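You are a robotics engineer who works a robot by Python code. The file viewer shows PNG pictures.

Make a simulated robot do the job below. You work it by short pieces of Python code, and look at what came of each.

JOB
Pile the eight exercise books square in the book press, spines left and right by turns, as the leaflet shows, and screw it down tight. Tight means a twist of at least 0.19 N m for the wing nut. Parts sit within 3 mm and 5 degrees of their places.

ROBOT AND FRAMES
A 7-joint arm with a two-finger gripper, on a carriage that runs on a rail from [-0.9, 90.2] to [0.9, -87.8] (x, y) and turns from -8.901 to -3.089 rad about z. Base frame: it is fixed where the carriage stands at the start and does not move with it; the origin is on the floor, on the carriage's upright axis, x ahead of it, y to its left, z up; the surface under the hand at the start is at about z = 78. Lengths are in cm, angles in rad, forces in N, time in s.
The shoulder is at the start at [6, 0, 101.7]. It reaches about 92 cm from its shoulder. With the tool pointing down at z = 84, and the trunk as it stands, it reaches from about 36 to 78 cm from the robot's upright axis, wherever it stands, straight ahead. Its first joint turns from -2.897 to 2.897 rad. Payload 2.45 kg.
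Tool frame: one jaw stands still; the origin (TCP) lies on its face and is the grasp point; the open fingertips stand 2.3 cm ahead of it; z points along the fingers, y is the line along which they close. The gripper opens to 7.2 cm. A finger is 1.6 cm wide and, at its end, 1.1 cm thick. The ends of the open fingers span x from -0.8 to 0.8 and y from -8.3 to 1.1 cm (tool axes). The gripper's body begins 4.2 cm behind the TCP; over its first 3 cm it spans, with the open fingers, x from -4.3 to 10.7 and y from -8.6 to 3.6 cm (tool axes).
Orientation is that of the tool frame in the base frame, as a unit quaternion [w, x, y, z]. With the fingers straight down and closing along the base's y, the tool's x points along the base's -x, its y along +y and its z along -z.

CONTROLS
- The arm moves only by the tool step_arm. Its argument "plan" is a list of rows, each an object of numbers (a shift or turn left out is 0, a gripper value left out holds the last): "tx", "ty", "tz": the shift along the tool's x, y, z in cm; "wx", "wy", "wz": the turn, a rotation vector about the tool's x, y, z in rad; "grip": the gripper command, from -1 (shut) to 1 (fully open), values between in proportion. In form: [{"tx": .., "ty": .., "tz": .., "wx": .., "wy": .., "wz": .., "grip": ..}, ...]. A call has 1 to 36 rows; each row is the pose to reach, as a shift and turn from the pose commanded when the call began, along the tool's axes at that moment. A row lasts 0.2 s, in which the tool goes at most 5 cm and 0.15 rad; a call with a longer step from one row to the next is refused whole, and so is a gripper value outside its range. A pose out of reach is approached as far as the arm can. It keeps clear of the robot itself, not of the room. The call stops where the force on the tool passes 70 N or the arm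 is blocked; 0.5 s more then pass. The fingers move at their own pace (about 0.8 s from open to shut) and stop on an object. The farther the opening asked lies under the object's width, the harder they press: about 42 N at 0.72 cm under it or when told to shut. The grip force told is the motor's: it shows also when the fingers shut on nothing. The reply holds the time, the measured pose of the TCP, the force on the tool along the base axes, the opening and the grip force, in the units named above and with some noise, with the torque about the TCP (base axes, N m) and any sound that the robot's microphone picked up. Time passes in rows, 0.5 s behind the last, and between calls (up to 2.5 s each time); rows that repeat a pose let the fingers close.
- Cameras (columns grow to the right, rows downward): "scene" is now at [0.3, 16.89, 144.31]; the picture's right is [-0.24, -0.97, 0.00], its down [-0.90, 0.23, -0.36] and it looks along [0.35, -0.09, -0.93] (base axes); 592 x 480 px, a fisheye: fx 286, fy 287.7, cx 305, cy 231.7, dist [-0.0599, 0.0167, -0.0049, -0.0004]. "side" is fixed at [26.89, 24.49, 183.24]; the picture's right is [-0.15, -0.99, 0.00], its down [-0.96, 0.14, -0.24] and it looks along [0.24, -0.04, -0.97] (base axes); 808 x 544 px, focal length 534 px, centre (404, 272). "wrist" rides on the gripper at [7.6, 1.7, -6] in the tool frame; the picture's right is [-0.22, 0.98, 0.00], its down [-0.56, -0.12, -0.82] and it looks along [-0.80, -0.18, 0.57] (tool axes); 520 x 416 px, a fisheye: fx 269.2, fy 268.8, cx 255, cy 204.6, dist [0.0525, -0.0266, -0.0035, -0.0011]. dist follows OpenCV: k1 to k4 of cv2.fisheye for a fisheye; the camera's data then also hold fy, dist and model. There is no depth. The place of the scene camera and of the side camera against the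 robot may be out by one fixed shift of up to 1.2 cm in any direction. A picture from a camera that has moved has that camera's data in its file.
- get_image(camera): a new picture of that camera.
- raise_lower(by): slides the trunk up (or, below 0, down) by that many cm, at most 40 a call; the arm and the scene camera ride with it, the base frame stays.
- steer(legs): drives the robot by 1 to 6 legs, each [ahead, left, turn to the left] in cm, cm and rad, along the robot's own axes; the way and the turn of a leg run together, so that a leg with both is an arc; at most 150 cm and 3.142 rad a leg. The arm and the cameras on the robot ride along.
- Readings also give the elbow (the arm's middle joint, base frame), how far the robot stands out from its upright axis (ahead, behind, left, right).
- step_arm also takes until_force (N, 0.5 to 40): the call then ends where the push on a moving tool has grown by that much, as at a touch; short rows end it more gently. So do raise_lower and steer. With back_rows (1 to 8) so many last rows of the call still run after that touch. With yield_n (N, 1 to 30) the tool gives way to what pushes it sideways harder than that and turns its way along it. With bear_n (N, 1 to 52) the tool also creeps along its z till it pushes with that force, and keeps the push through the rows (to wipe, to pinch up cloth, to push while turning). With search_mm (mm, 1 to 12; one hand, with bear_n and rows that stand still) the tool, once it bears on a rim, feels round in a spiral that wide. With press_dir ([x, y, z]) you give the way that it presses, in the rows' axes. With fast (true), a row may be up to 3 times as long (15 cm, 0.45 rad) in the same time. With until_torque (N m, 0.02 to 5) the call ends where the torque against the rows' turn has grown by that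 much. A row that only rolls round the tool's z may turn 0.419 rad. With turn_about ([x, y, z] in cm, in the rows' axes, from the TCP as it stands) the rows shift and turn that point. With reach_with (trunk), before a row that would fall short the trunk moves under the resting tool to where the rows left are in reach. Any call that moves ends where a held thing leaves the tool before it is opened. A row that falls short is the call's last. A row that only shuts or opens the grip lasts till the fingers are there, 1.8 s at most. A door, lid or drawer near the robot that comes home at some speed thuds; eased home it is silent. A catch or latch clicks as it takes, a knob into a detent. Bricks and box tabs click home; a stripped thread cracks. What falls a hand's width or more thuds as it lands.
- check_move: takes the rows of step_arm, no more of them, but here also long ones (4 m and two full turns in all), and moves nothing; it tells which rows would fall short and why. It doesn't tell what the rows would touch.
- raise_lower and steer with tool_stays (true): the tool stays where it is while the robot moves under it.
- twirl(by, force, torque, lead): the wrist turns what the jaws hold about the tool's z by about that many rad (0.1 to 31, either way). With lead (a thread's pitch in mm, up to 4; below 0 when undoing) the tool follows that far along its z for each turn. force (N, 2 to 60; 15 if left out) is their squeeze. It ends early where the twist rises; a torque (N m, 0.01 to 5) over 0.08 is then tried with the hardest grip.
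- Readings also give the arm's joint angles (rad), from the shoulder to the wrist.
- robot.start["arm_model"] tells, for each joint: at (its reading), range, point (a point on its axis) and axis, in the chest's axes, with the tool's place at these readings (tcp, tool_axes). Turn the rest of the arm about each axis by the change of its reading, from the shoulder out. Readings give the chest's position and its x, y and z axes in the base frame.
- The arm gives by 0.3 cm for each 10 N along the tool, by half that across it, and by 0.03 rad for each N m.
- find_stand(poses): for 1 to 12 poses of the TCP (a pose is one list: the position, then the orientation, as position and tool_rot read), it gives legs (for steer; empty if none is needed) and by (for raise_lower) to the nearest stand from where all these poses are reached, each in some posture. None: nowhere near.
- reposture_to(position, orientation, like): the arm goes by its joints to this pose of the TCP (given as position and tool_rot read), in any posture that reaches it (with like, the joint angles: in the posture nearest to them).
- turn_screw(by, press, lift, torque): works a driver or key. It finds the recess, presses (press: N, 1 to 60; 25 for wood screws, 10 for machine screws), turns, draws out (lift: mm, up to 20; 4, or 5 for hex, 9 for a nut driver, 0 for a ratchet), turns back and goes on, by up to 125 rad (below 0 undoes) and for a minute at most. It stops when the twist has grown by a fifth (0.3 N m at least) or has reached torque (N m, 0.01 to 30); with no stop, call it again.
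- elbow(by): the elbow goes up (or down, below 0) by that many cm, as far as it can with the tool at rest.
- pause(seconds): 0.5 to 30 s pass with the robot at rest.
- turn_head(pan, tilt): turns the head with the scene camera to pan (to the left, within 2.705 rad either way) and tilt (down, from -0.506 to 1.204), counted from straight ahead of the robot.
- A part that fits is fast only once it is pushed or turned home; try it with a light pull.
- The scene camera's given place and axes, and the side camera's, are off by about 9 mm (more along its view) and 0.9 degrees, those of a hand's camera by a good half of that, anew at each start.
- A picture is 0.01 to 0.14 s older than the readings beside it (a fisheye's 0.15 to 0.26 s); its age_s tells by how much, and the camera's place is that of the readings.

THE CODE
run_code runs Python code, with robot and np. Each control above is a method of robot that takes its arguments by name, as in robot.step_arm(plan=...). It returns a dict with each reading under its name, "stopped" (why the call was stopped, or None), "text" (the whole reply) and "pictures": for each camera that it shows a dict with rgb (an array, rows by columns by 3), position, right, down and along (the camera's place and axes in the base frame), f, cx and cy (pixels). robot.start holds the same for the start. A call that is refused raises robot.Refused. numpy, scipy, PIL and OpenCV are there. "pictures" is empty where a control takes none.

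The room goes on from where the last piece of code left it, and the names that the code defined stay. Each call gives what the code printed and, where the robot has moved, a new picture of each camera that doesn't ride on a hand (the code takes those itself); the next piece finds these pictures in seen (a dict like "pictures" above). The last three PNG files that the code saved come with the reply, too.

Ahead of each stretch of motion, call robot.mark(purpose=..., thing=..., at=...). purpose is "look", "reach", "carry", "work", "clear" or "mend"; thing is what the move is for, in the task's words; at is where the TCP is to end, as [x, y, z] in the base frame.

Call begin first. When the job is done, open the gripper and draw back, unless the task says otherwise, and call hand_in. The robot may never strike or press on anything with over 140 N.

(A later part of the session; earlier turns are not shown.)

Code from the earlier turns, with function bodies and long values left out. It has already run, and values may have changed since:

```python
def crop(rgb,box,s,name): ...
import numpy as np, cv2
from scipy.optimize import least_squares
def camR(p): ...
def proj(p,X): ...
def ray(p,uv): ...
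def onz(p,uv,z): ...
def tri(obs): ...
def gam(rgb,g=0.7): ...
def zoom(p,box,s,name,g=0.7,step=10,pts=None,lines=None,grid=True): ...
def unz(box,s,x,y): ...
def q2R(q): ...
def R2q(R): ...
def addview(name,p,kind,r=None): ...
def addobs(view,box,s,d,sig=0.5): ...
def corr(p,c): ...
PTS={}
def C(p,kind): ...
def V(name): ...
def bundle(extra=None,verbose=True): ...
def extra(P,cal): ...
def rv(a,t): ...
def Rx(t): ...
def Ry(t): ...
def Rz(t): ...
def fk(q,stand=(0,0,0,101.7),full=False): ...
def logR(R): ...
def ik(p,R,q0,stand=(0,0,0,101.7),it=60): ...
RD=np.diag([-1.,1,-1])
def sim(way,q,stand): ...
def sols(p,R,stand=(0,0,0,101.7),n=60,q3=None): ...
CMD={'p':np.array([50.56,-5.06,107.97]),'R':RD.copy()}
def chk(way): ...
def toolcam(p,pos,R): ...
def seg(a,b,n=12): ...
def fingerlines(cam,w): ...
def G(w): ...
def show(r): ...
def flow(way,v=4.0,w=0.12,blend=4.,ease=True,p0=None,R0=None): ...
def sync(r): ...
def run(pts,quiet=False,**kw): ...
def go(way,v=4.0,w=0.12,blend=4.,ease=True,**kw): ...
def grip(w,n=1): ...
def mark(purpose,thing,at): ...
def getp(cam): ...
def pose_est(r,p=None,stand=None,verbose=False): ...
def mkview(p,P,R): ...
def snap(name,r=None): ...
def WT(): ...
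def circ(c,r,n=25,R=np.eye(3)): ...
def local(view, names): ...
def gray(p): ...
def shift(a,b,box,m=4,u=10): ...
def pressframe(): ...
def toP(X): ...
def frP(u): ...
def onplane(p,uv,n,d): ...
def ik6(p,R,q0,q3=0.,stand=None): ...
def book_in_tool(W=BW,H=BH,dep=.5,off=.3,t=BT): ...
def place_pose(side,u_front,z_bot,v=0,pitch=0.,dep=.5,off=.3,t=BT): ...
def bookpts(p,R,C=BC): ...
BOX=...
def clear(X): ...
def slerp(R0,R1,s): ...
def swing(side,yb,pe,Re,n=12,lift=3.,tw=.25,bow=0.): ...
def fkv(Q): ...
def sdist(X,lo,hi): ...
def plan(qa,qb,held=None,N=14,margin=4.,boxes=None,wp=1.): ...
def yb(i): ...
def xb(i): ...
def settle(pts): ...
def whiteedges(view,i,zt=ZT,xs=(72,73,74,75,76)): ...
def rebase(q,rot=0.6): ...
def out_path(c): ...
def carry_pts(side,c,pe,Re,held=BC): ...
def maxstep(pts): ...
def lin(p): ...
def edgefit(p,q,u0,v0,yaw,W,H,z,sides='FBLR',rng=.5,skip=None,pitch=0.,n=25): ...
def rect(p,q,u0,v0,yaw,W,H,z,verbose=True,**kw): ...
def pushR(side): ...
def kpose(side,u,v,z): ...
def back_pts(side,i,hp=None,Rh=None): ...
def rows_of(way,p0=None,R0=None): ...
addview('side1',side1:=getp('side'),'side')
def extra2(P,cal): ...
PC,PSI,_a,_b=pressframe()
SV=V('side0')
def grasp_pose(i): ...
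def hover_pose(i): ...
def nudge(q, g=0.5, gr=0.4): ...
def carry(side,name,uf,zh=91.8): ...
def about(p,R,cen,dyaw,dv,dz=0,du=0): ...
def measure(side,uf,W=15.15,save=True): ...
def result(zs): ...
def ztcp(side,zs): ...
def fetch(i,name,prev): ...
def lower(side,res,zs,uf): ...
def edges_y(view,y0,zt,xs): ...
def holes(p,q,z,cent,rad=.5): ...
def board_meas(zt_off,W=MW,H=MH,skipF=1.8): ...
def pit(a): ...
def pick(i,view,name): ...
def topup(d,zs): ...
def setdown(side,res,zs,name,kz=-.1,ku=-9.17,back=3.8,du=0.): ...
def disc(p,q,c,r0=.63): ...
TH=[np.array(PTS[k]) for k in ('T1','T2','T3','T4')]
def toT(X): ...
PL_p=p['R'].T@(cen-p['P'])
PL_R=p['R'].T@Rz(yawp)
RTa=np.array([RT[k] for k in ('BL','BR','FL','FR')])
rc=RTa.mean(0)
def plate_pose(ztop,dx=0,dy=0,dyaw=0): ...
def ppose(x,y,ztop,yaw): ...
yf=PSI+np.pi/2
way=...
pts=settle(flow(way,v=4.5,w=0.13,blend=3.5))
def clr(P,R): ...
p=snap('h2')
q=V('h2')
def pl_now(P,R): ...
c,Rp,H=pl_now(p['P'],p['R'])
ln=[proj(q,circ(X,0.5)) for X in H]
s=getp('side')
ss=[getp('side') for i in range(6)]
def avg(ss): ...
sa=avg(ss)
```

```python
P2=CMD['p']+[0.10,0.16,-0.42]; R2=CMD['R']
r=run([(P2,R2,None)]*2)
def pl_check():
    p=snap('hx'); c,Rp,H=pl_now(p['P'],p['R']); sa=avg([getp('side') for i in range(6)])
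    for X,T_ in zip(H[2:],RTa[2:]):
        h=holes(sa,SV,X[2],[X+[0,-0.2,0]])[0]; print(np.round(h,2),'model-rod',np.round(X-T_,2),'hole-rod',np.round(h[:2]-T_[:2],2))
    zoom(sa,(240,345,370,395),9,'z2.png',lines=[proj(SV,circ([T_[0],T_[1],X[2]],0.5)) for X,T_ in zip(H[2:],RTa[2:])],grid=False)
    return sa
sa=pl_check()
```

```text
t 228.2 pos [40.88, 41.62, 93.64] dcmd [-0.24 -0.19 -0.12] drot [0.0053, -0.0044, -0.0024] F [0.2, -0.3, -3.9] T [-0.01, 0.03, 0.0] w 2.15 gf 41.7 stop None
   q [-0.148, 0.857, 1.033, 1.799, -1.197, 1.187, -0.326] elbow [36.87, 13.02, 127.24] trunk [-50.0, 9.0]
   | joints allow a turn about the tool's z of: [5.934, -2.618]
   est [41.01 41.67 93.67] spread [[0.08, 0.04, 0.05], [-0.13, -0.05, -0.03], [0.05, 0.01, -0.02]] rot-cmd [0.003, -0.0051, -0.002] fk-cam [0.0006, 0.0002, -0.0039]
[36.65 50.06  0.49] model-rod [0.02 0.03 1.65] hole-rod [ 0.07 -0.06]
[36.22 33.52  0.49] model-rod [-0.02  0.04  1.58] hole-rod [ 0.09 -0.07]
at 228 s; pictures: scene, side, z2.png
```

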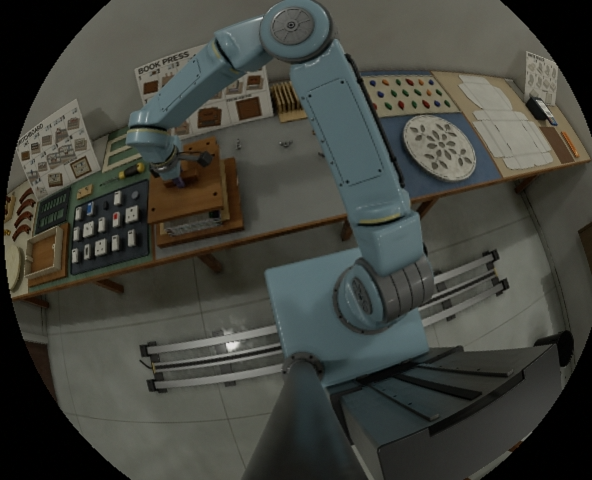

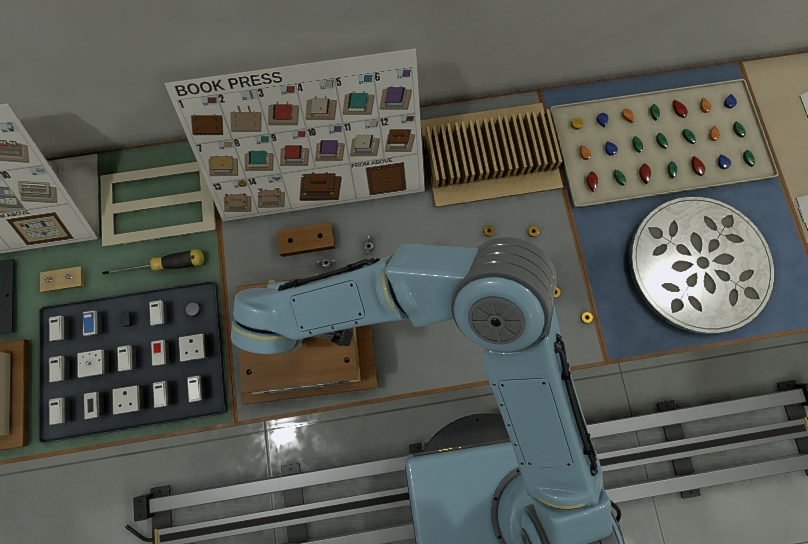

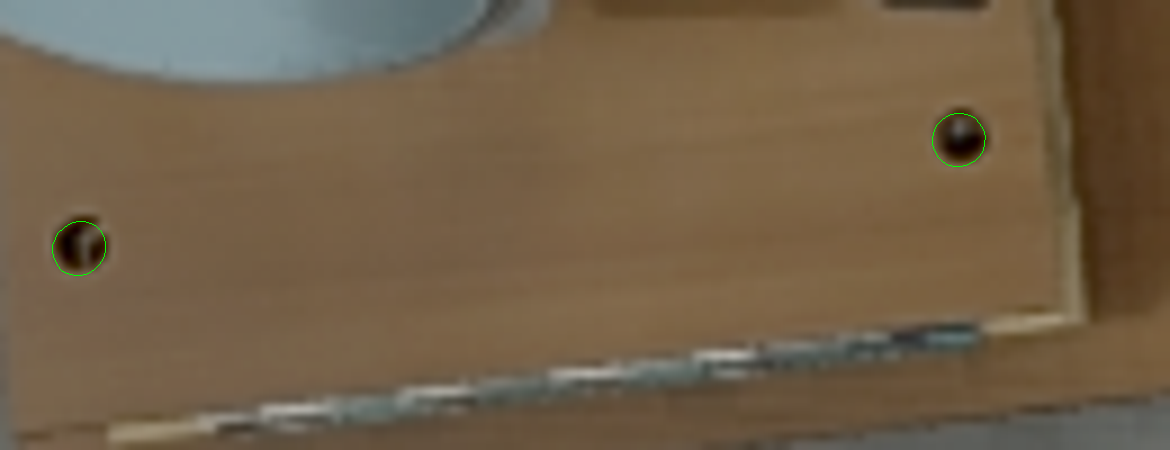

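```python
P0=CMD['p']+[-0.05,0.03,0]; R0=CMD['R']
pts=[(P0-[0,0,d],R0,None) for d in (0.15,0.35,0.6,0.95,1.4,1.9,2.4,2.8,3.05,3.3,3.5,3.7)]
r=run(pts,until_force=6)
sa=pl_check()
```

```text
t 230.8 pos [41.0, 41.96, 90.9] dcmd [-0.12  0.15 -2.86] drot [0.0025, -0.0044, -0.0024] F [0.7, -0.4, -3.8] T [-0.03, 0.05, 0.03] w 2.15 gf 41.7 stop stopped in row 10: the force on the tool changed by as much as was asked; the commanded pose now lies on the row's line, as far along as the tool got
   q [-0.162, 0.909, 1.018, 1.812, -1.253, 1.155, -0.271] elbow [38.19, 13.64, 124.79] trunk [-49.9, 9.1]
   | joints allow a turn about the tool's z of: [5.934, -2.793]
   | stopped in row 10: the force on the tool changed by as much as was asked; the commanded pose now lies on the row's line, as far along as the tool got
   est [40.99 41.94 90.87] spread [[0.05, -0.02, 0.04], [0.01, 0.02, 0.03], [-0.06, 0.0, -0.07]] rot-cmd [-0.0011, -0.0002, 0.0012] fk-cam [0.0005, -0.0018, 0.0012]
[36.68 49.82  0.41] model-rod [-0.    0.29 -1.16] hole-rod [ 0.09 -0.3 ]
[36.2  33.59  0.61] model-rod [-0.03  0.3  -1.2 ] hole-rod [0.07 0.  ]
at 231 s; pictures: scene, side, z2.png
```

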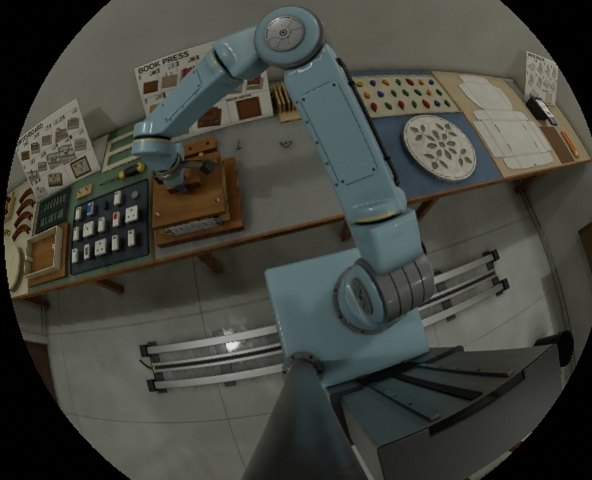

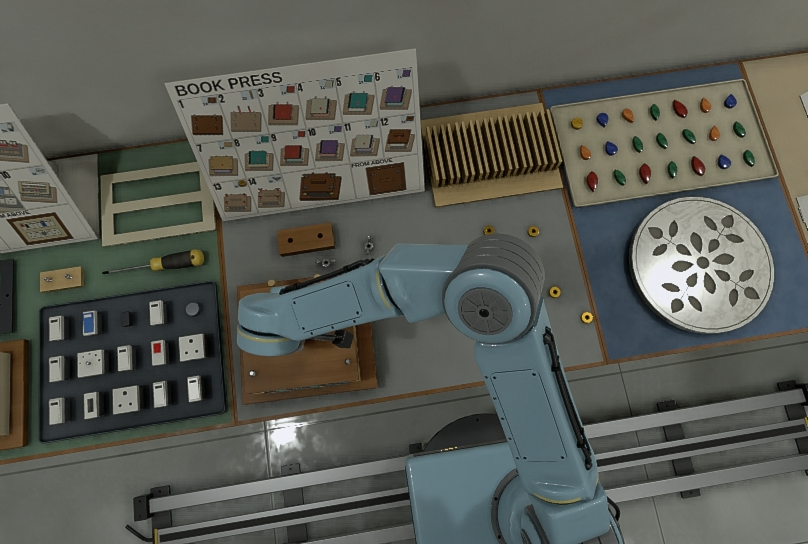

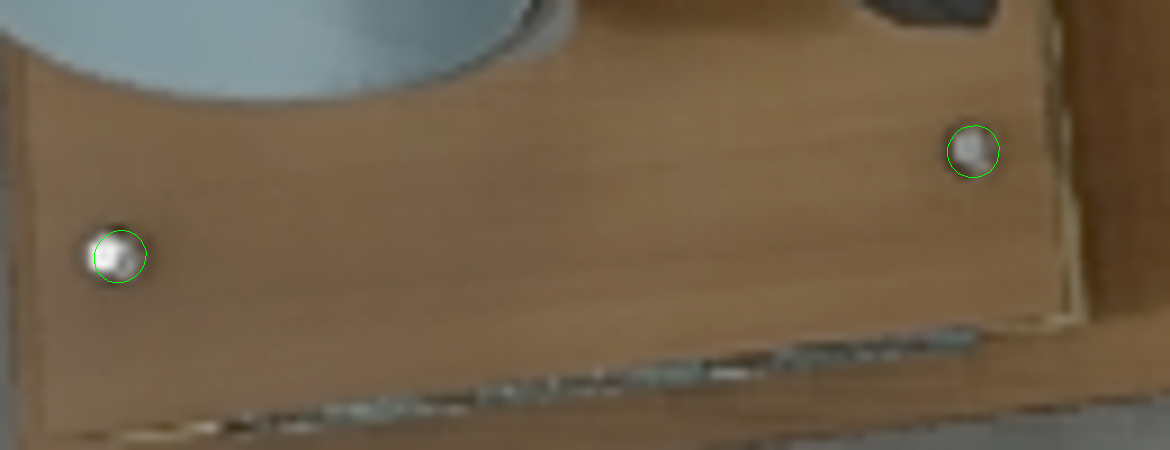

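```python
P0=CMD['p'].copy(); R0=CMD['R']; print(P0)
r=run([(P0-[0,0,0.2],R0,None)]+[(P0-[0,0,0.36],R0,None)]*3)
p=snap('h3'); c,Rp,H=pl_now(p['P'],p['R']); print(np.round(c,2),np.round(H-RTa,2))
zoom(p,(0,0,520,416),2,'z1.png',lines=[proj(V('h3'),circ(X,0.5)) for X in H],grid=False)
```

```text
[41.   41.96 90.9 ]
t 231.6 pos [40.95, 41.96, 90.47] dcmd [-0.05  0.   -0.07] drot [0.0, 0.0, 0.0] F [0.5, 0.3, -4.0] T [-0.03, 0.05, 0.04] w 2.15 gf 42.0 stop None
   q [-0.164, 0.915, 1.014, 1.815, -1.257, 1.147, -0.262] elbow [38.29, 13.45, 124.8] trunk [-49.9, 9.1]
   | mean force: [-0.15, -0.44, -3.88]
   | joints allow a turn about the tool's z of: [5.934, -2.793]
   est [40.98 41.98 90.49] spread [[0.02, -0.06, 0.03], [-0.03, -0.02, -0.02], [0.02, 0.09, -0.01]] rot-cmd [-0.0, -0.0003, 0.002] fk-cam [0.0001, 0.0004, -0.0019]
[42.14 42.03 87.72] [[-0.02  0.34 -1.47]
 [-0.04  0.34 -1.55]
 [-0.02  0.33 -1.54]
 [-0.03  0.34 -1.59]]
at 232 s; pictures: scene, side, z1.png
```

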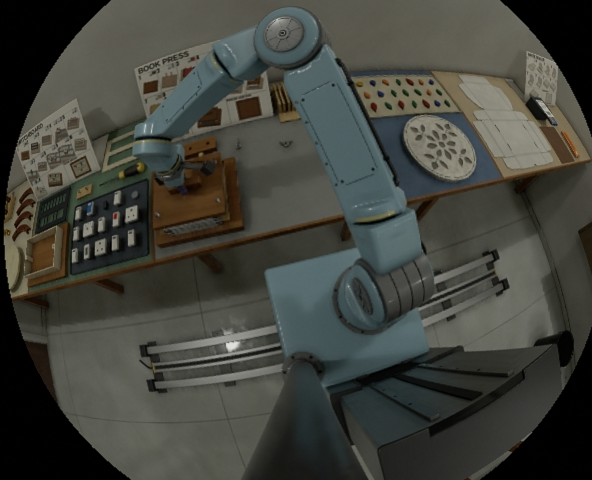

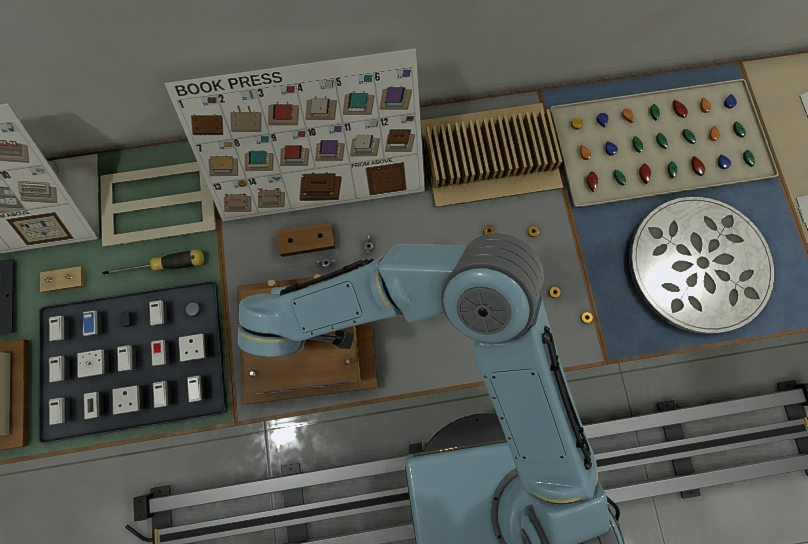

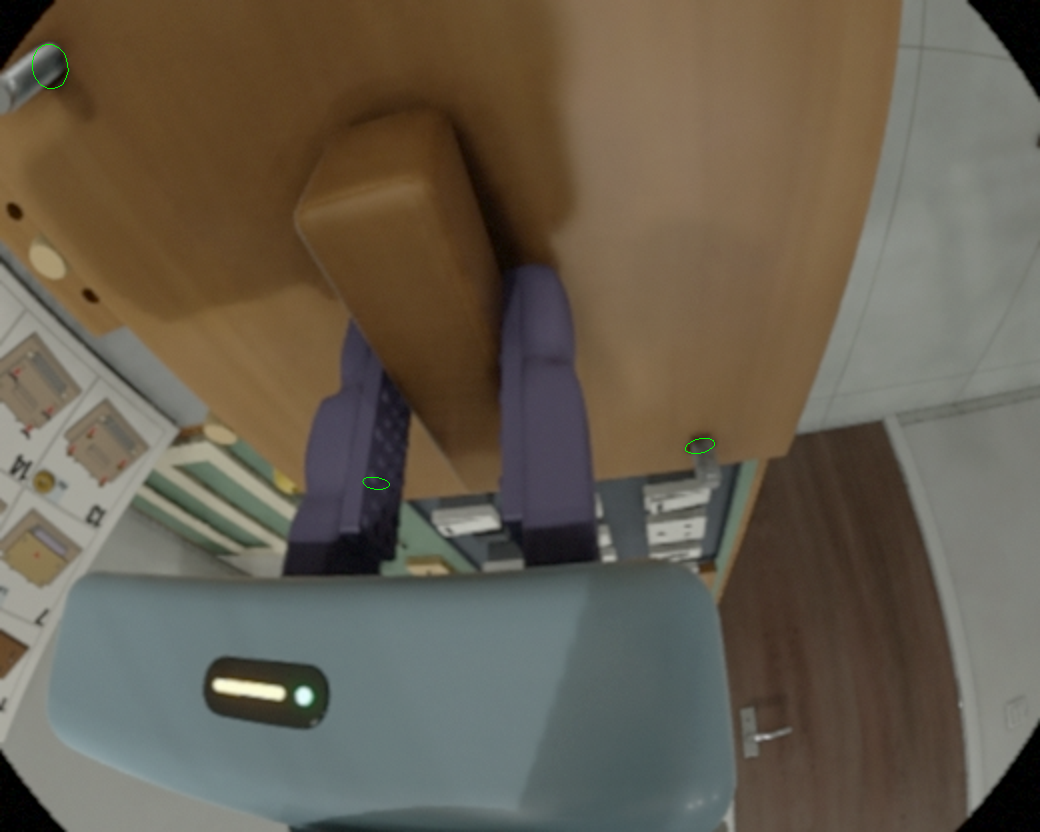

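```python
P0=CMD['p'].copy(); R0=CMD['R']
r=run([(P0-[0,0,d],R0,None) for d in (0.15,0.3,0.45,0.6,0.75,0.9)],until_force=6)
p=snap('h4'); c,Rp,H=pl_now(p['P'],p['R']); print(np.round(c,2),np.round(H-RTa,2))
sc=getp('scene'); zoom(sc,(140,150,260,255),8,'z1.png',grid=False)
```

```text
t 233.2 pos [40.99, 41.97, 90.22] dcmd [-0.01  0.01 -0.32] drot [-0.0013, 0.0043, 0.0] F [0.2, 0.1, -2.1] T [-0.09, 0.15, -0.03] w 2.15 gf 42.2 stop stopped in row 6: the force on the tool changed by as much as was asked; the commanded pose now lies on the row's line, as far along as the tool got
   q [-0.168, 0.918, 1.009, 1.813, -1.257, 1.143, -0.262] elbow [38.36, 13.63, 124.27] trunk [-49.9, 9.1]
   | joints allow a turn about the tool's z of: [5.934, -2.793]
   | stopped in row 6: the force on the tool changed by as much as was asked; the commanded pose now lies on the row's line, as far along as the tool got
   est [41.02 41.99 90.23] spread [[0.01, 0.01, 0.08], [-0.03, -0.02, -0.01], [0.02, 0.01, -0.07]] rot-cmd [0.0006, -0.0027, 0.0017] fk-cam [0.0013, -0.0018, 0.001]
[42.17 42.03 87.46] [[ 0.01  0.35 -1.74]
 [-0.01  0.35 -1.81]
 [ 0.01  0.34 -1.79]
 [-0.    0.35 -1.83]]
at 233 s; pictures: scene, side, z1.png
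```

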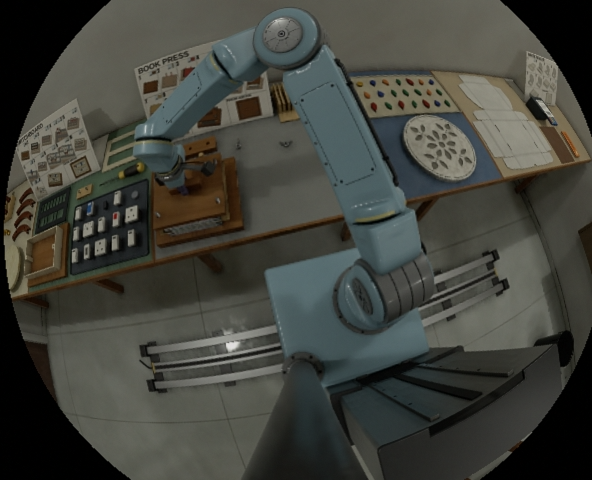

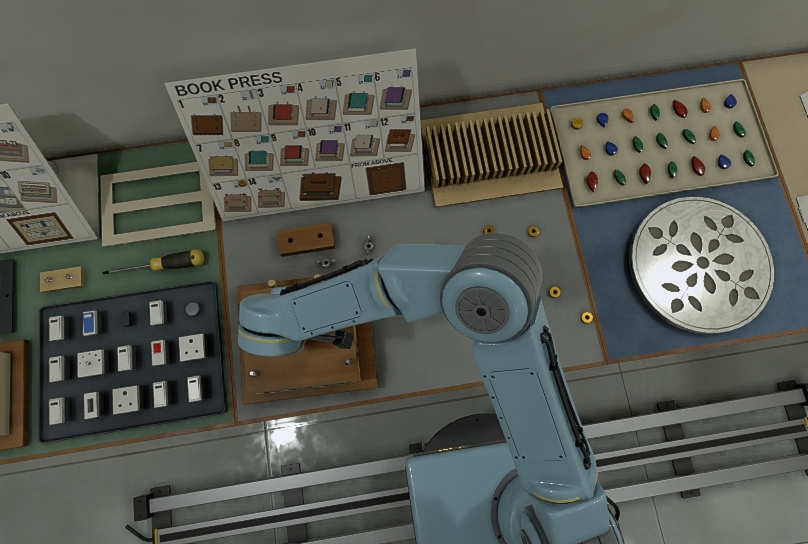

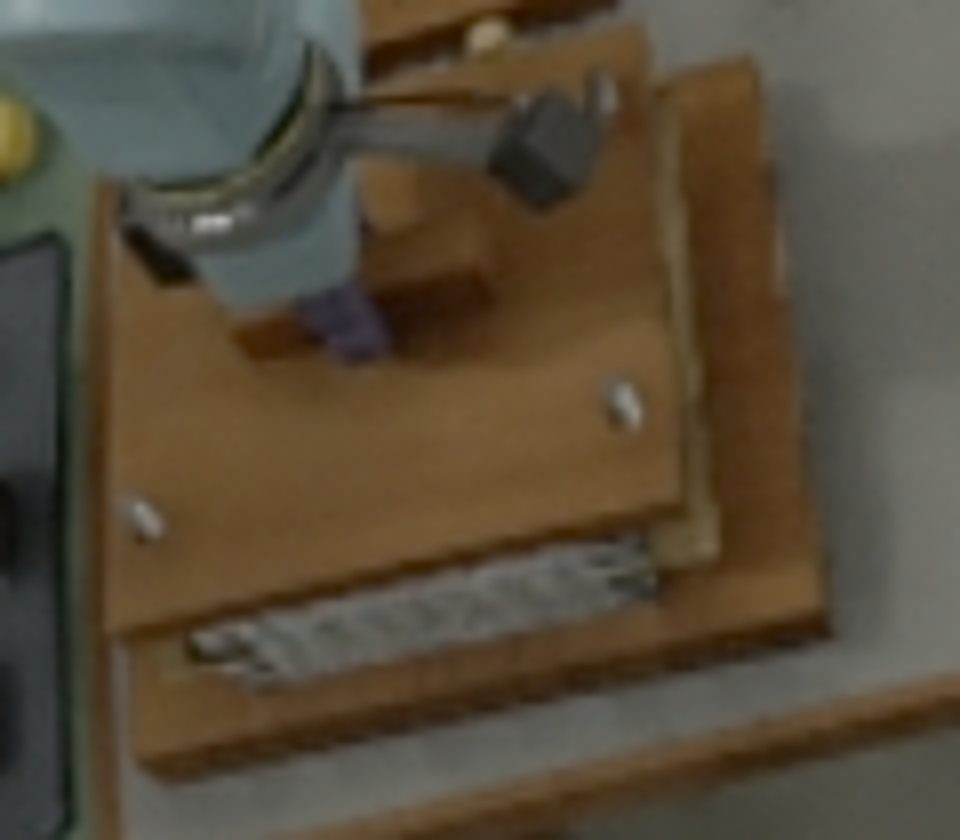

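```python
print(BOX)
for k in ('W1','W2','W3','W4','N1','N2','N3','N4','kFL','kFR'): print(k,np.round(PTS[k],2))
sa=avg([getp('side') for i in range(4)])
zoom(side1,(420,90,620,330),5,'z1.png',grid=False)
print(robot.start['arm_model'])
```

```text
{'rack': ([68.3, -14.5, 78], [86, 11.6, 97]), 'press': ([35, 32.5, 78], [53, 50.8, 89.1]), 'plate': ([31, 7.5, 78], [51, 26, 82.5]), 'leaf': ([70, 14, 78], [90, 56, 108]), 'table': ([29, -100, 70], [90, 100, 79.5]), 'chest': ([-12, -12, 70], [19, 26.5, 85])}
W1 [59.17  2.66 78.35]
W2 [57.71 -6.33 78.34]
W3 [44.59 -7.98 78.34]
W4 [ 38.7  -13.17  78.35]
N1 [57.2  36.33 78.82]
N2 [59.42 27.4  78.83]
N3 [56.01 12.93 78.81]
N4 [49.73  2.5  78.81]
kFL [65.88 12.6  78.36]
kFR [ 66.12 -14.34  78.35]
{'at': [0.0281, 0.28676, -0.10734, 1.82771, -0.29688, 1.20864, -0.48206], 'range': [[-2.86234, 2.86234], [-1.46608, 2.05949], [-2.56563, 2.56563], [0.03491, 2.56563], [-2.86234, 2.86234], [-2.86234, 2.86234], [-3.00197, 3.00197]], 'point': [[6.0, 0.0, -16.84], [6.0, 0.0, 0.0], [9.44, -0.1, 11.68], [21.11, -0.83, 37.85], [31.87, -2.32, 35.78], [50.54, -5.13, 24.42], [50.55, -5.12, 17.42]], 'axis': [[0.0, 0.0, -1.0], [0.0282, 0.9996, 0.0], [0.2827, -0.008, 0.9592], [0.1306, 0.991, -0.0303], [0.8472, -0.1275, -0.5157], [0.4015, 0.7674, -0.5], [0.0001, 0.0002, -1.0]], 'slides': [False, False, False, False, False, False, False], 'tcp': [50.55, -5.12, 6.26], 'tool_axes': [[-1.0, -0.0001, -0.0001], [-0.0001, 1.0, 0.0002], [0.0001, 0.0002, -1.0]]}
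at 233 s; pictures: z1.png
```

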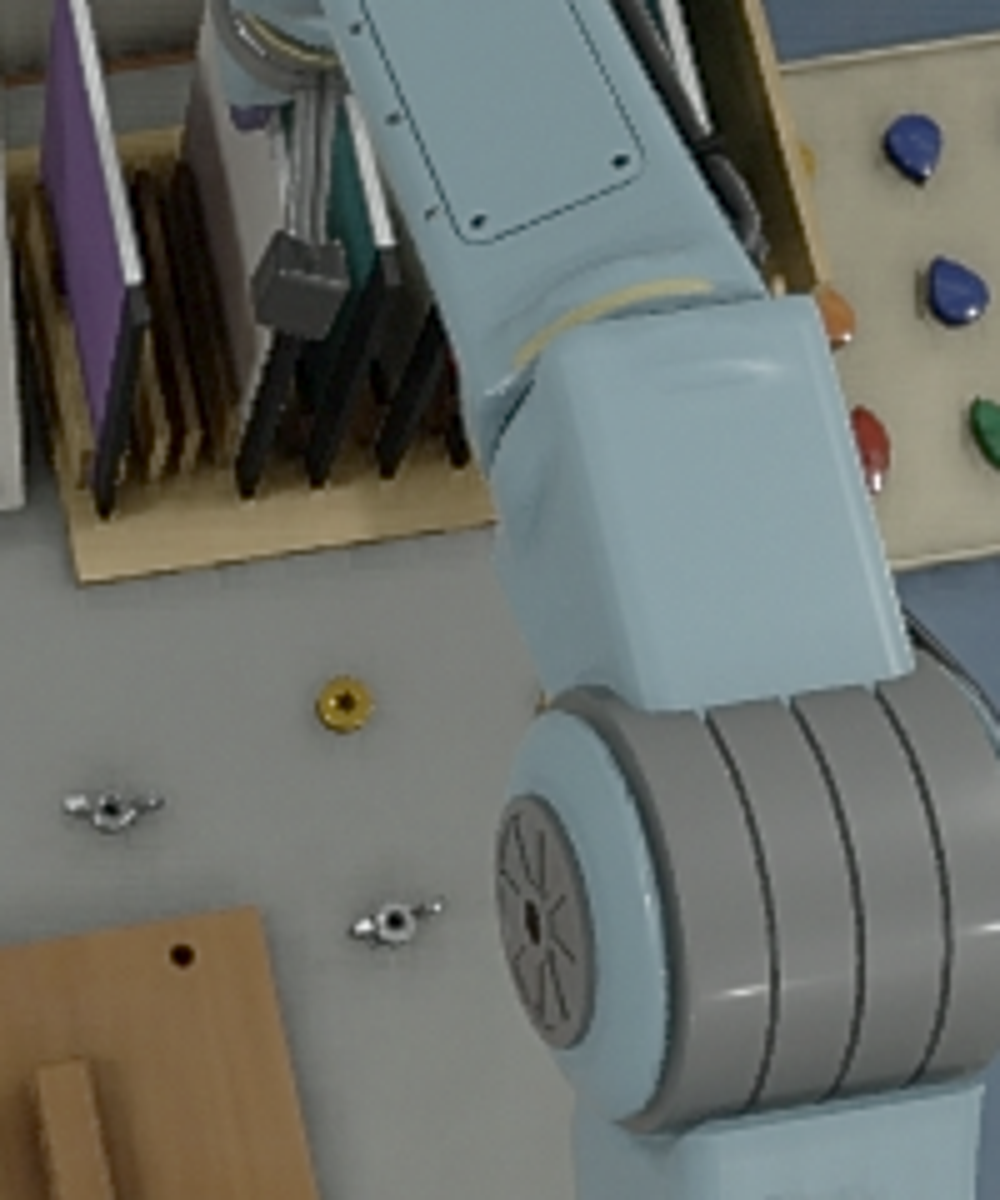

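```python
YW=PSI+np.pi/2; RW=Rz(YW)@RD; yt=RW[:,1]; xt=RW[:,0]; print(np.round(RW,3))
W={k:np.array(PTS[k]) for k in ('W1','W2','W3','W4')}
def at(X,off,z,R=RW): return np.r_[(np.array(X)+off*R[:,1])[:2],z]
P0=CMD['p'].copy(); R0=CMD['R']
mark('clear','top plate',P0+[0,0,4])
rel=[(P0,R0,G(3.6)),(P0,R0,G(3.6)),(P0+0.25*yt+[0,0,0.1],R0,G(3.6))]
hw=at(W['W1'],1.5,82.7)
fl=flow([(P0+0.4*yt+[0,0,4.6],RW,None,3.0),(np.array([48,28,95.]),RW,None,4.5),(at(W['W1'],1.5,87)+[-0.5,1.5,0],RW,None,4.5),(hw,RW,None,2.0)],v=4.5,blend=3.5,p0=rel[-1][0],R0=R0)
pts=settle(rel+fl)
for q_ in pts: print(np.round(q_[0],2),q_[2])
print(robot.check_move(plan=rows_of(pts))['text'])
```

```text
[[-0.03 -1.    0.  ]
 [-1.    0.03  0.  ]
 [ 0.    0.   -1.  ]]
[40.99 41.97 90.22] 0.0
[40.99 41.97 90.22] 0.0
[40.74 41.98 90.32] 0.0
[40.71 41.98 91.22] None
[40.81 41.65 93.45] None
[41.96 39.4  94.78] None
[44.01 35.53 94.9 ] None
[46.12 31.55 94.95] None
[48.06 27.57 94.6 ] None
[49.71 23.57 93.51] None
[51.25 19.56 92.16] None
[52.79 15.55 90.82] None
[54.34 11.55 89.47] None
[55.88  7.55 88.12] None
[56.99  4.62 86.6 ] None
[57.42  3.44 84.81] None
[57.6   2.9  83.26] None
[57.67  2.7  82.7 ] None
[57.67  2.7  82.7 ] None
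every row is in reach
at 233 s; pictures: scene, side
```

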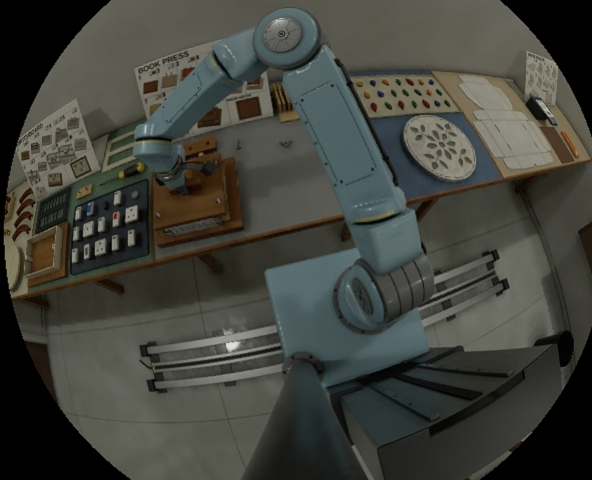

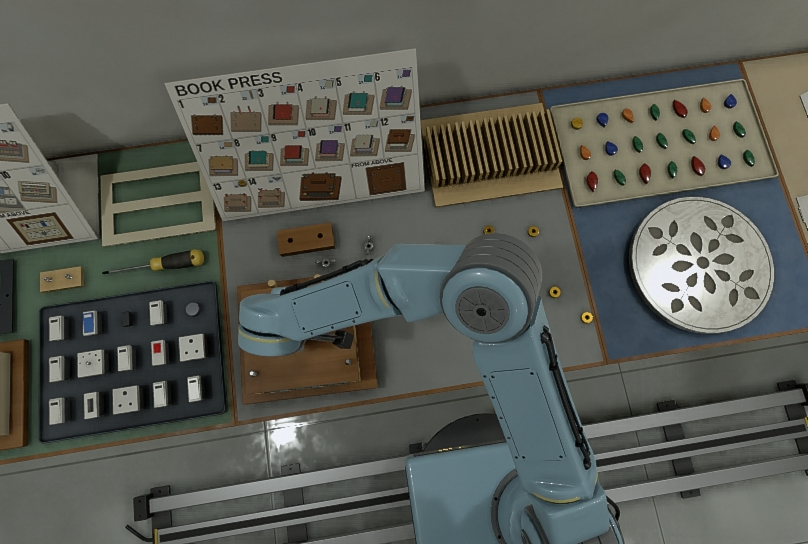

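```python
run(rel,quiet=True)
mark('reach','washer',at(W['W1'],1.15,80.35))
r=run(settle(fl))
p=snap('w0'); q=V('w0')
c=W['W1']; uv=proj(q,c).ravel(); print(uv)
zoom(p,(0,0,520,416),2,'z1.png',lines=[proj(q,circ(c,1.15))],grid=False)
b=(int(uv[0])-45,int(uv[1])-40,int(uv[0])+45,int(uv[1])+40); print(b)
zoom(p,b,10,'z2.png',lines=[proj(q,circ(c,1.15)),proj(q,circ(c,0.42))],grid=False)
sa=avg([getp('side') for i in range(4)]); zoom(sa,(225,255,385,415),6,'z3.png',lines=[proj(SV,circ(X,0.4)) for X in RTa],grid=False)
```

```text
t 237.8 pos [57.69, 2.85, 82.8] dcmd [0.02 0.15 0.1 ] drot [0.0043, 0.0014, -0.0009] F [-0.3, 1.1, -0.5] T [0.0, 0.04, -0.02] w 3.53 gf 0.0 stop None
   q [0.613, 1.031, 0.883, 1.794, -1.318, 1.012, -1.023] elbow [36.88, -13.5, 120.25] trunk [-49.9, 9.1]
   | joints allow a turn about the tool's z of: [6.283, -1.92]
   est [57.77  2.79 82.74] spread [[0.08, -0.06, 0.04], [-0.08, 0.06, 0.06], [0.0, -0.0, -0.1]] rot-cmd [0.0038, 0.0001, -0.0021] fk-cam [-0.0003, -0.0026, -0.0009]
[225.44 121.9 ]
(180, 81, 270, 161)
at 238 s; pictures: scene, side, z1.png, z2.png, z3.png
```

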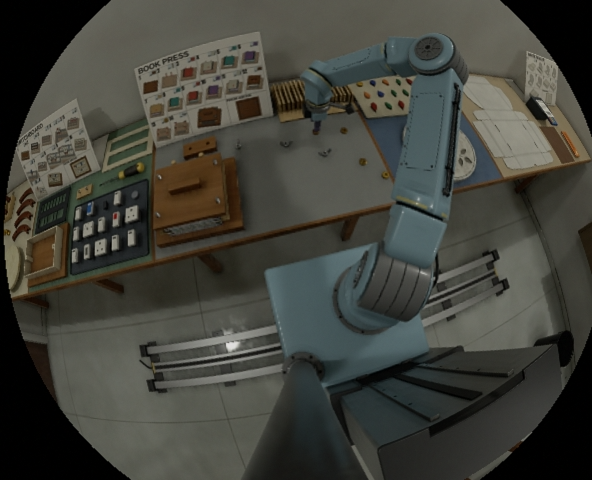

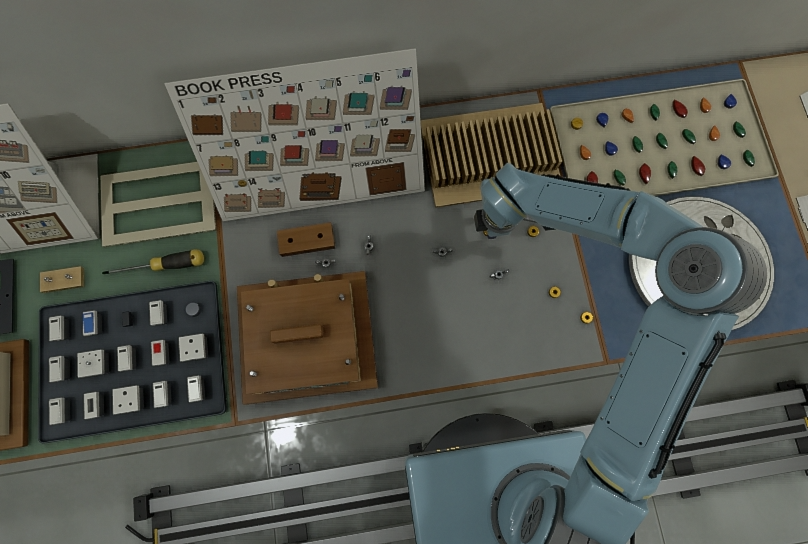

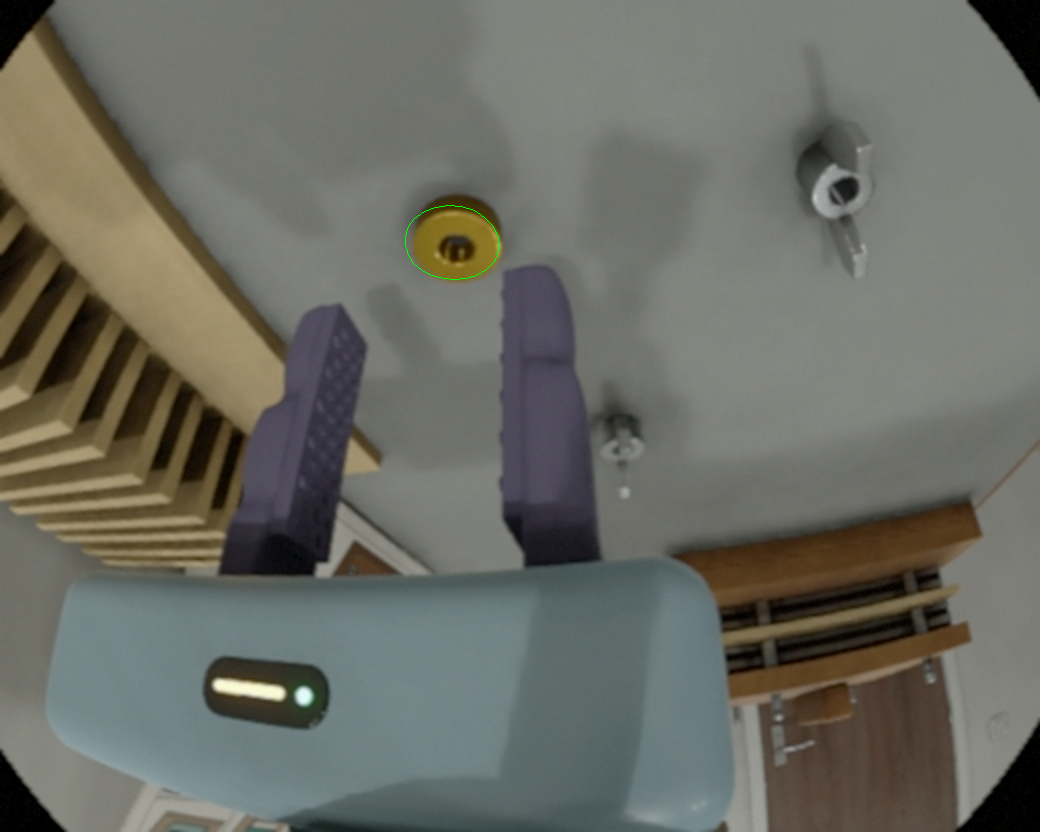

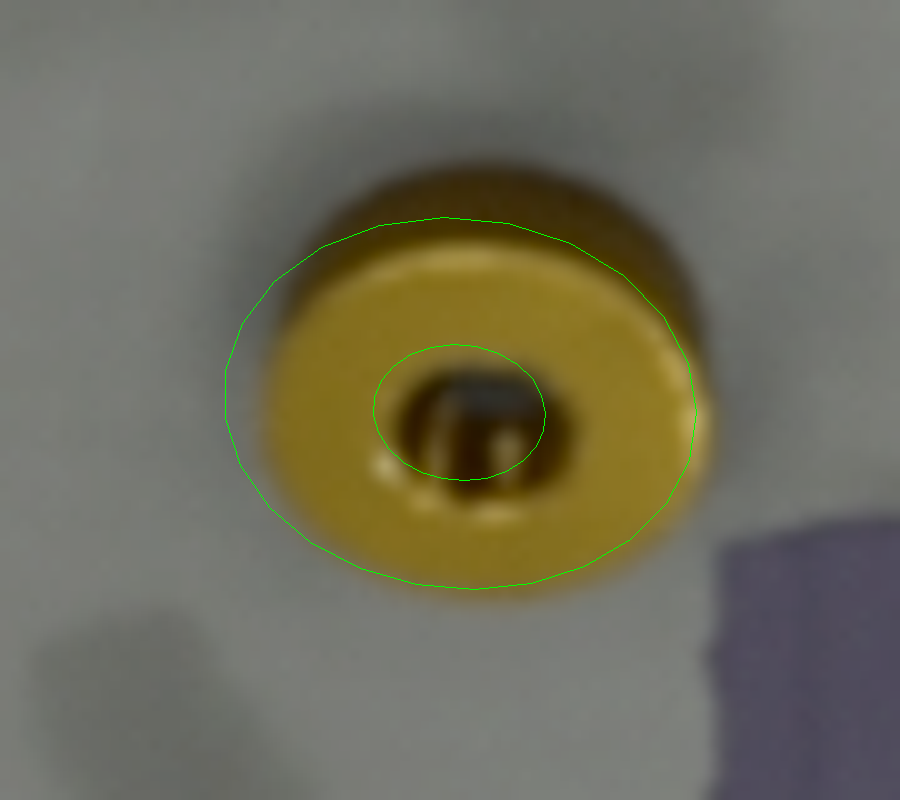

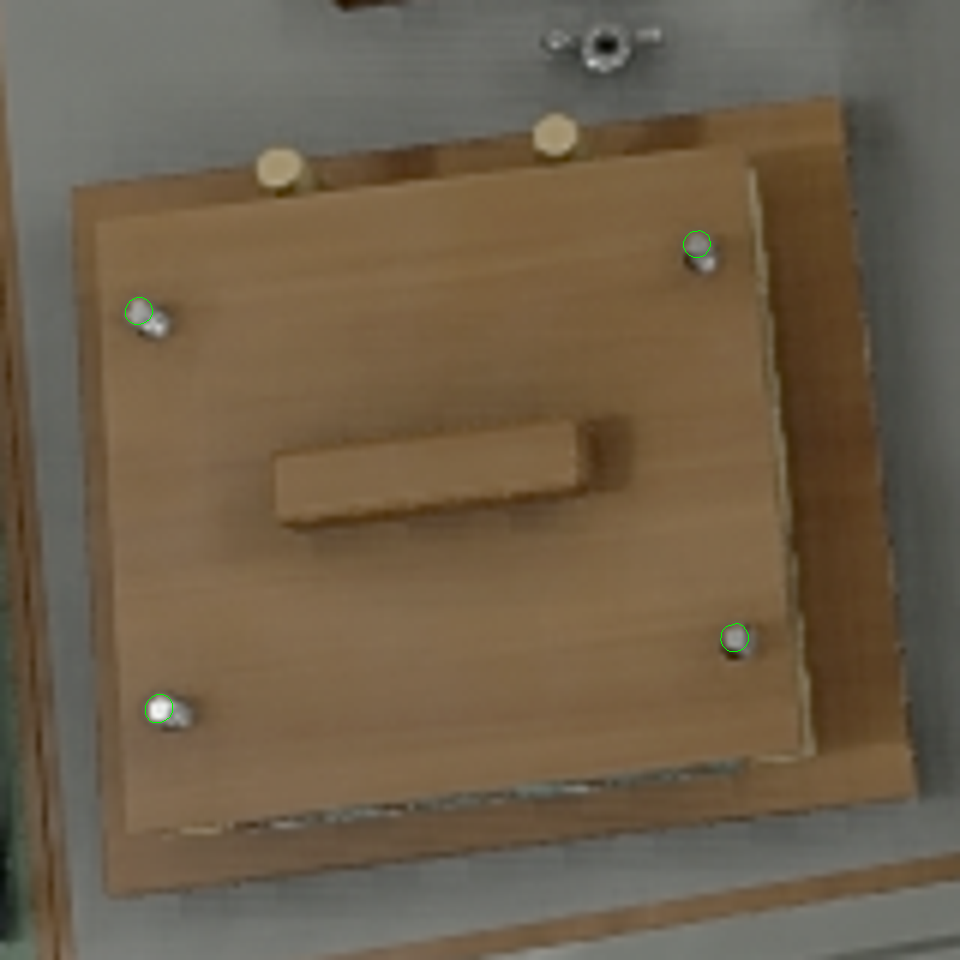

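```python
def prof(g,uv): 
    uv=uv.astype(np.float32); return cv2.remap(g,uv[None,:,0],uv[None,:,1],cv2.INTER_CUBIC)[0]
def edgepts(g,q,c,r0,angs,sign,dr=0.25,mode='grad'):
    out=[]
    for a in angs:
        rs=np.linspace(r0-dr,r0+dr,51); d=np.array([np.cos(a),np.sin(a),0]); uv=proj(q,np.array(c)+rs[:,None]*d)
        v=prof(g,uv); gr=sign*np.gradient(cv2.GaussianBlur(v[None],(0,0),2.5)[0]); i=gr[3:-3].argmax()+3; out.append(uv[i])
    return np.array(out)
def chroma(p):
    a=p['rgb'].astype(np.float32); return (a[...,0]+a[...,1])/2-a[...,2]
def sat(p):
    a=p['rgb'].astype(np.float32); return ((a[...,0]+a[...,1])/2-a[...,2])/(a.sum(2)/3+15)
lum=lambda p:p['rgb'].astype(np.float32).mean(2)
def fitc(q,uv,z,c0,r=None):
    P_=np.array([onz(q,u,z) for u in uv]).reshape(-1,3)
    f=least_squares(lambda x:np.hypot(P_[:,0]-x[0],P_[:,1]-x[1])-(x[2] if r is None else r),[c0[0],c0[1],1.],loss='cauchy',f_scale=.03); return f.x,np.std(f.fun)
cam=np.array(q['position']); 
c=W['W1']+[-0.12,0.1,0]; a0=np.arctan2(cam[1]-c[1],cam[0]-c[0])
far=edgepts(chroma(p),q,c,1.1,a0+np.pi+np.linspace(-1.4,1.4,15),-1)
near=edgepts(lum(p),q,c,1.1,a0+np.linspace(-1.1,1.1,13),-1)
bot=edgepts(lum(p),q,np.r_[c[:2],77.85],1.1,a0+np.linspace(-1.1,1.1,13),1)
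for z in (78.2,78.3,78.4,78.5,78.6):
    x,sd=fitc(q,np.r_[far,near],z,c)
    zb=least_squares(lambda zz:[np.hypot(*(onz(q,u,zz[0]).ravel()[:2]-x[:2]))-x[2] for u in bot],[77.9]).x[0]
    print(z,np.round(x,3),round(sd,3),'bottom',round(zb,2))
zoom(p,b,10,'z2.png',pts=np.r_[far,near,bot],grid=False)
zoom(p,(385,40,455,150),9,'z1.png',grid=False)
zoom(p,(350,240,500,370),7,'z3.png',grid=False)
```

```text
78.2 [59.13  2.89  1.11] 0.012 bottom 77.47
78.3 [59.1   2.82  1.1 ] 0.012 bottom 77.58
78.4 [59.07  2.75  1.09] 0.012 bottom 77.68
78.5 [59.04  2.67  1.08] 0.012 bottom 77.79
78.6 [59.01  2.6   1.07] 0.011 bottom 77.9
at 238 s; pictures: z2.png, z1.png, z3.png
```

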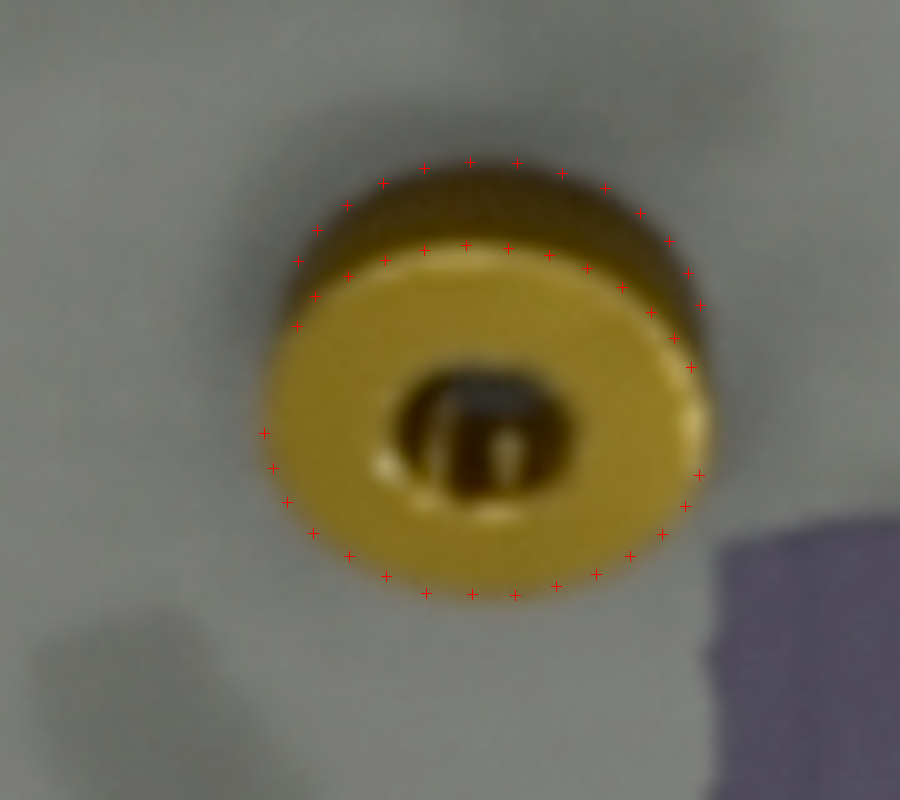

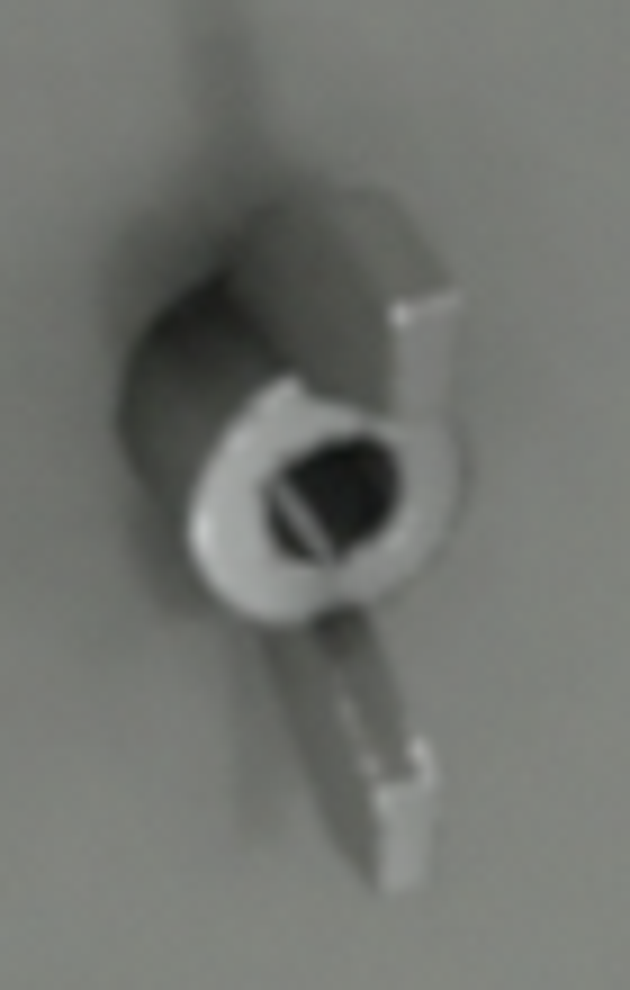

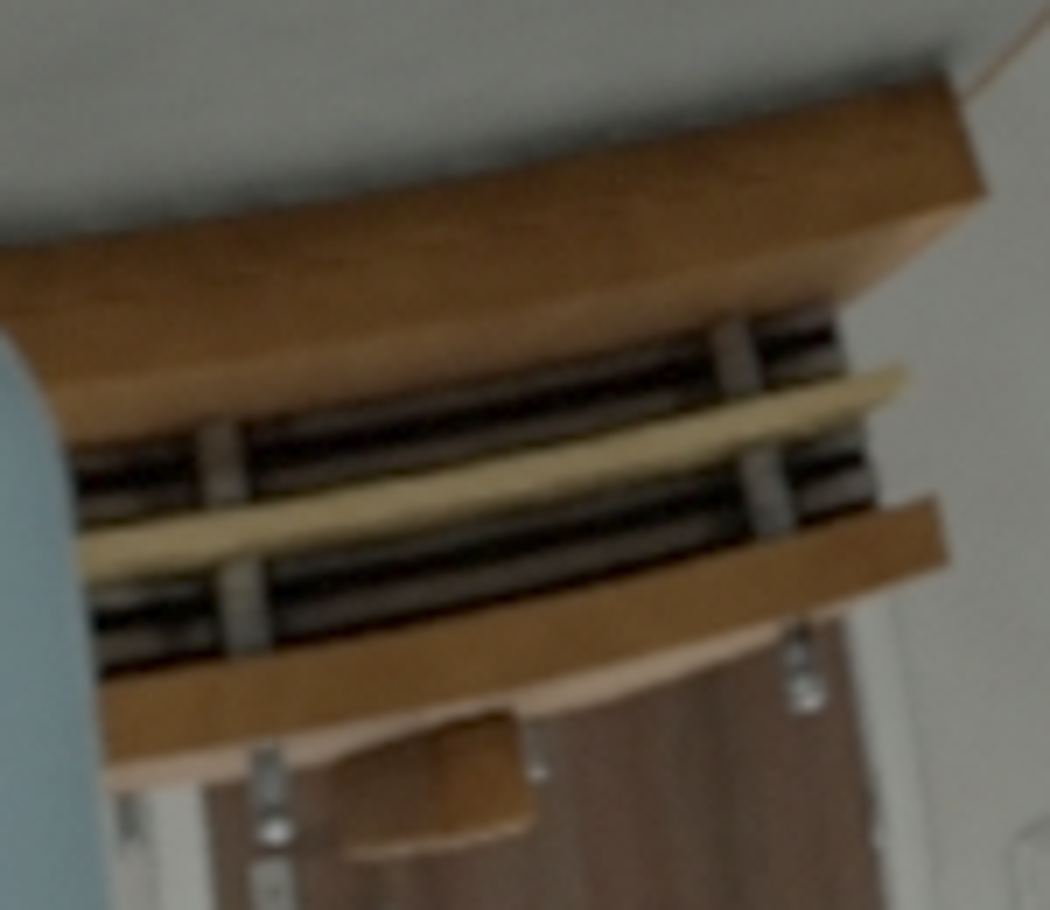

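```python
cW=np.array([59.03,2.63,78.55])
g1=at(cW,1.2,80.33)
pts=flow([(at(cW,1.4,81.0),RW,G(3.2),1.6),(g1,RW,None,0.8)],v=1.6,blend=0.4)+[(g1,RW,-1.0)]*4
for q_ in pts: print(np.round(q_[0],2),q_[2])
r=run(pts)
p=snap('w1'); q=V('w1')
zoom(p,(150,90,300,230),7,'z1.png',grid=False)
```

```text
[57.65  2.68 81.72] -0.11111111111111105
[57.69  2.67 80.8 ] None
[57.83  2.66 80.33] None
[57.83  2.66 80.33] -1.0
[57.83  2.66 80.33] -1.0
[57.83  2.66 80.33] -1.0
[57.83  2.66 80.33] -1.0
t 239.9 pos [57.77, 2.69, 80.27] dcmd [-0.06  0.03 -0.06] drot [0.0043, 0.0014, -0.0009] F [0.5, -0.1, 3.6] T [-0.07, 0.04, 0.0] w 2.06 gf 41.1 stop None
   q [0.595, 1.068, 0.848, 1.789, -1.344, 0.972, -0.99] elbow [38.31, -13.44, 118.78] trunk [-49.9, 9.1]
   | mean force: [-0.59, -0.4, 3.38]
   | joints allow a turn about the tool's z of: [6.283, -1.92]
   est [57.8   2.67 80.34] spread [[0.09, 0.0, 0.05], [-0.03, 0.02, -0.07], [-0.06, -0.02, 0.03]] rot-cmd [0.0036, -0.0008, -0.0017] fk-cam [-0.0004, -0.0011, 0.0005]
at 240 s; pictures: scene, side, z1.png
```

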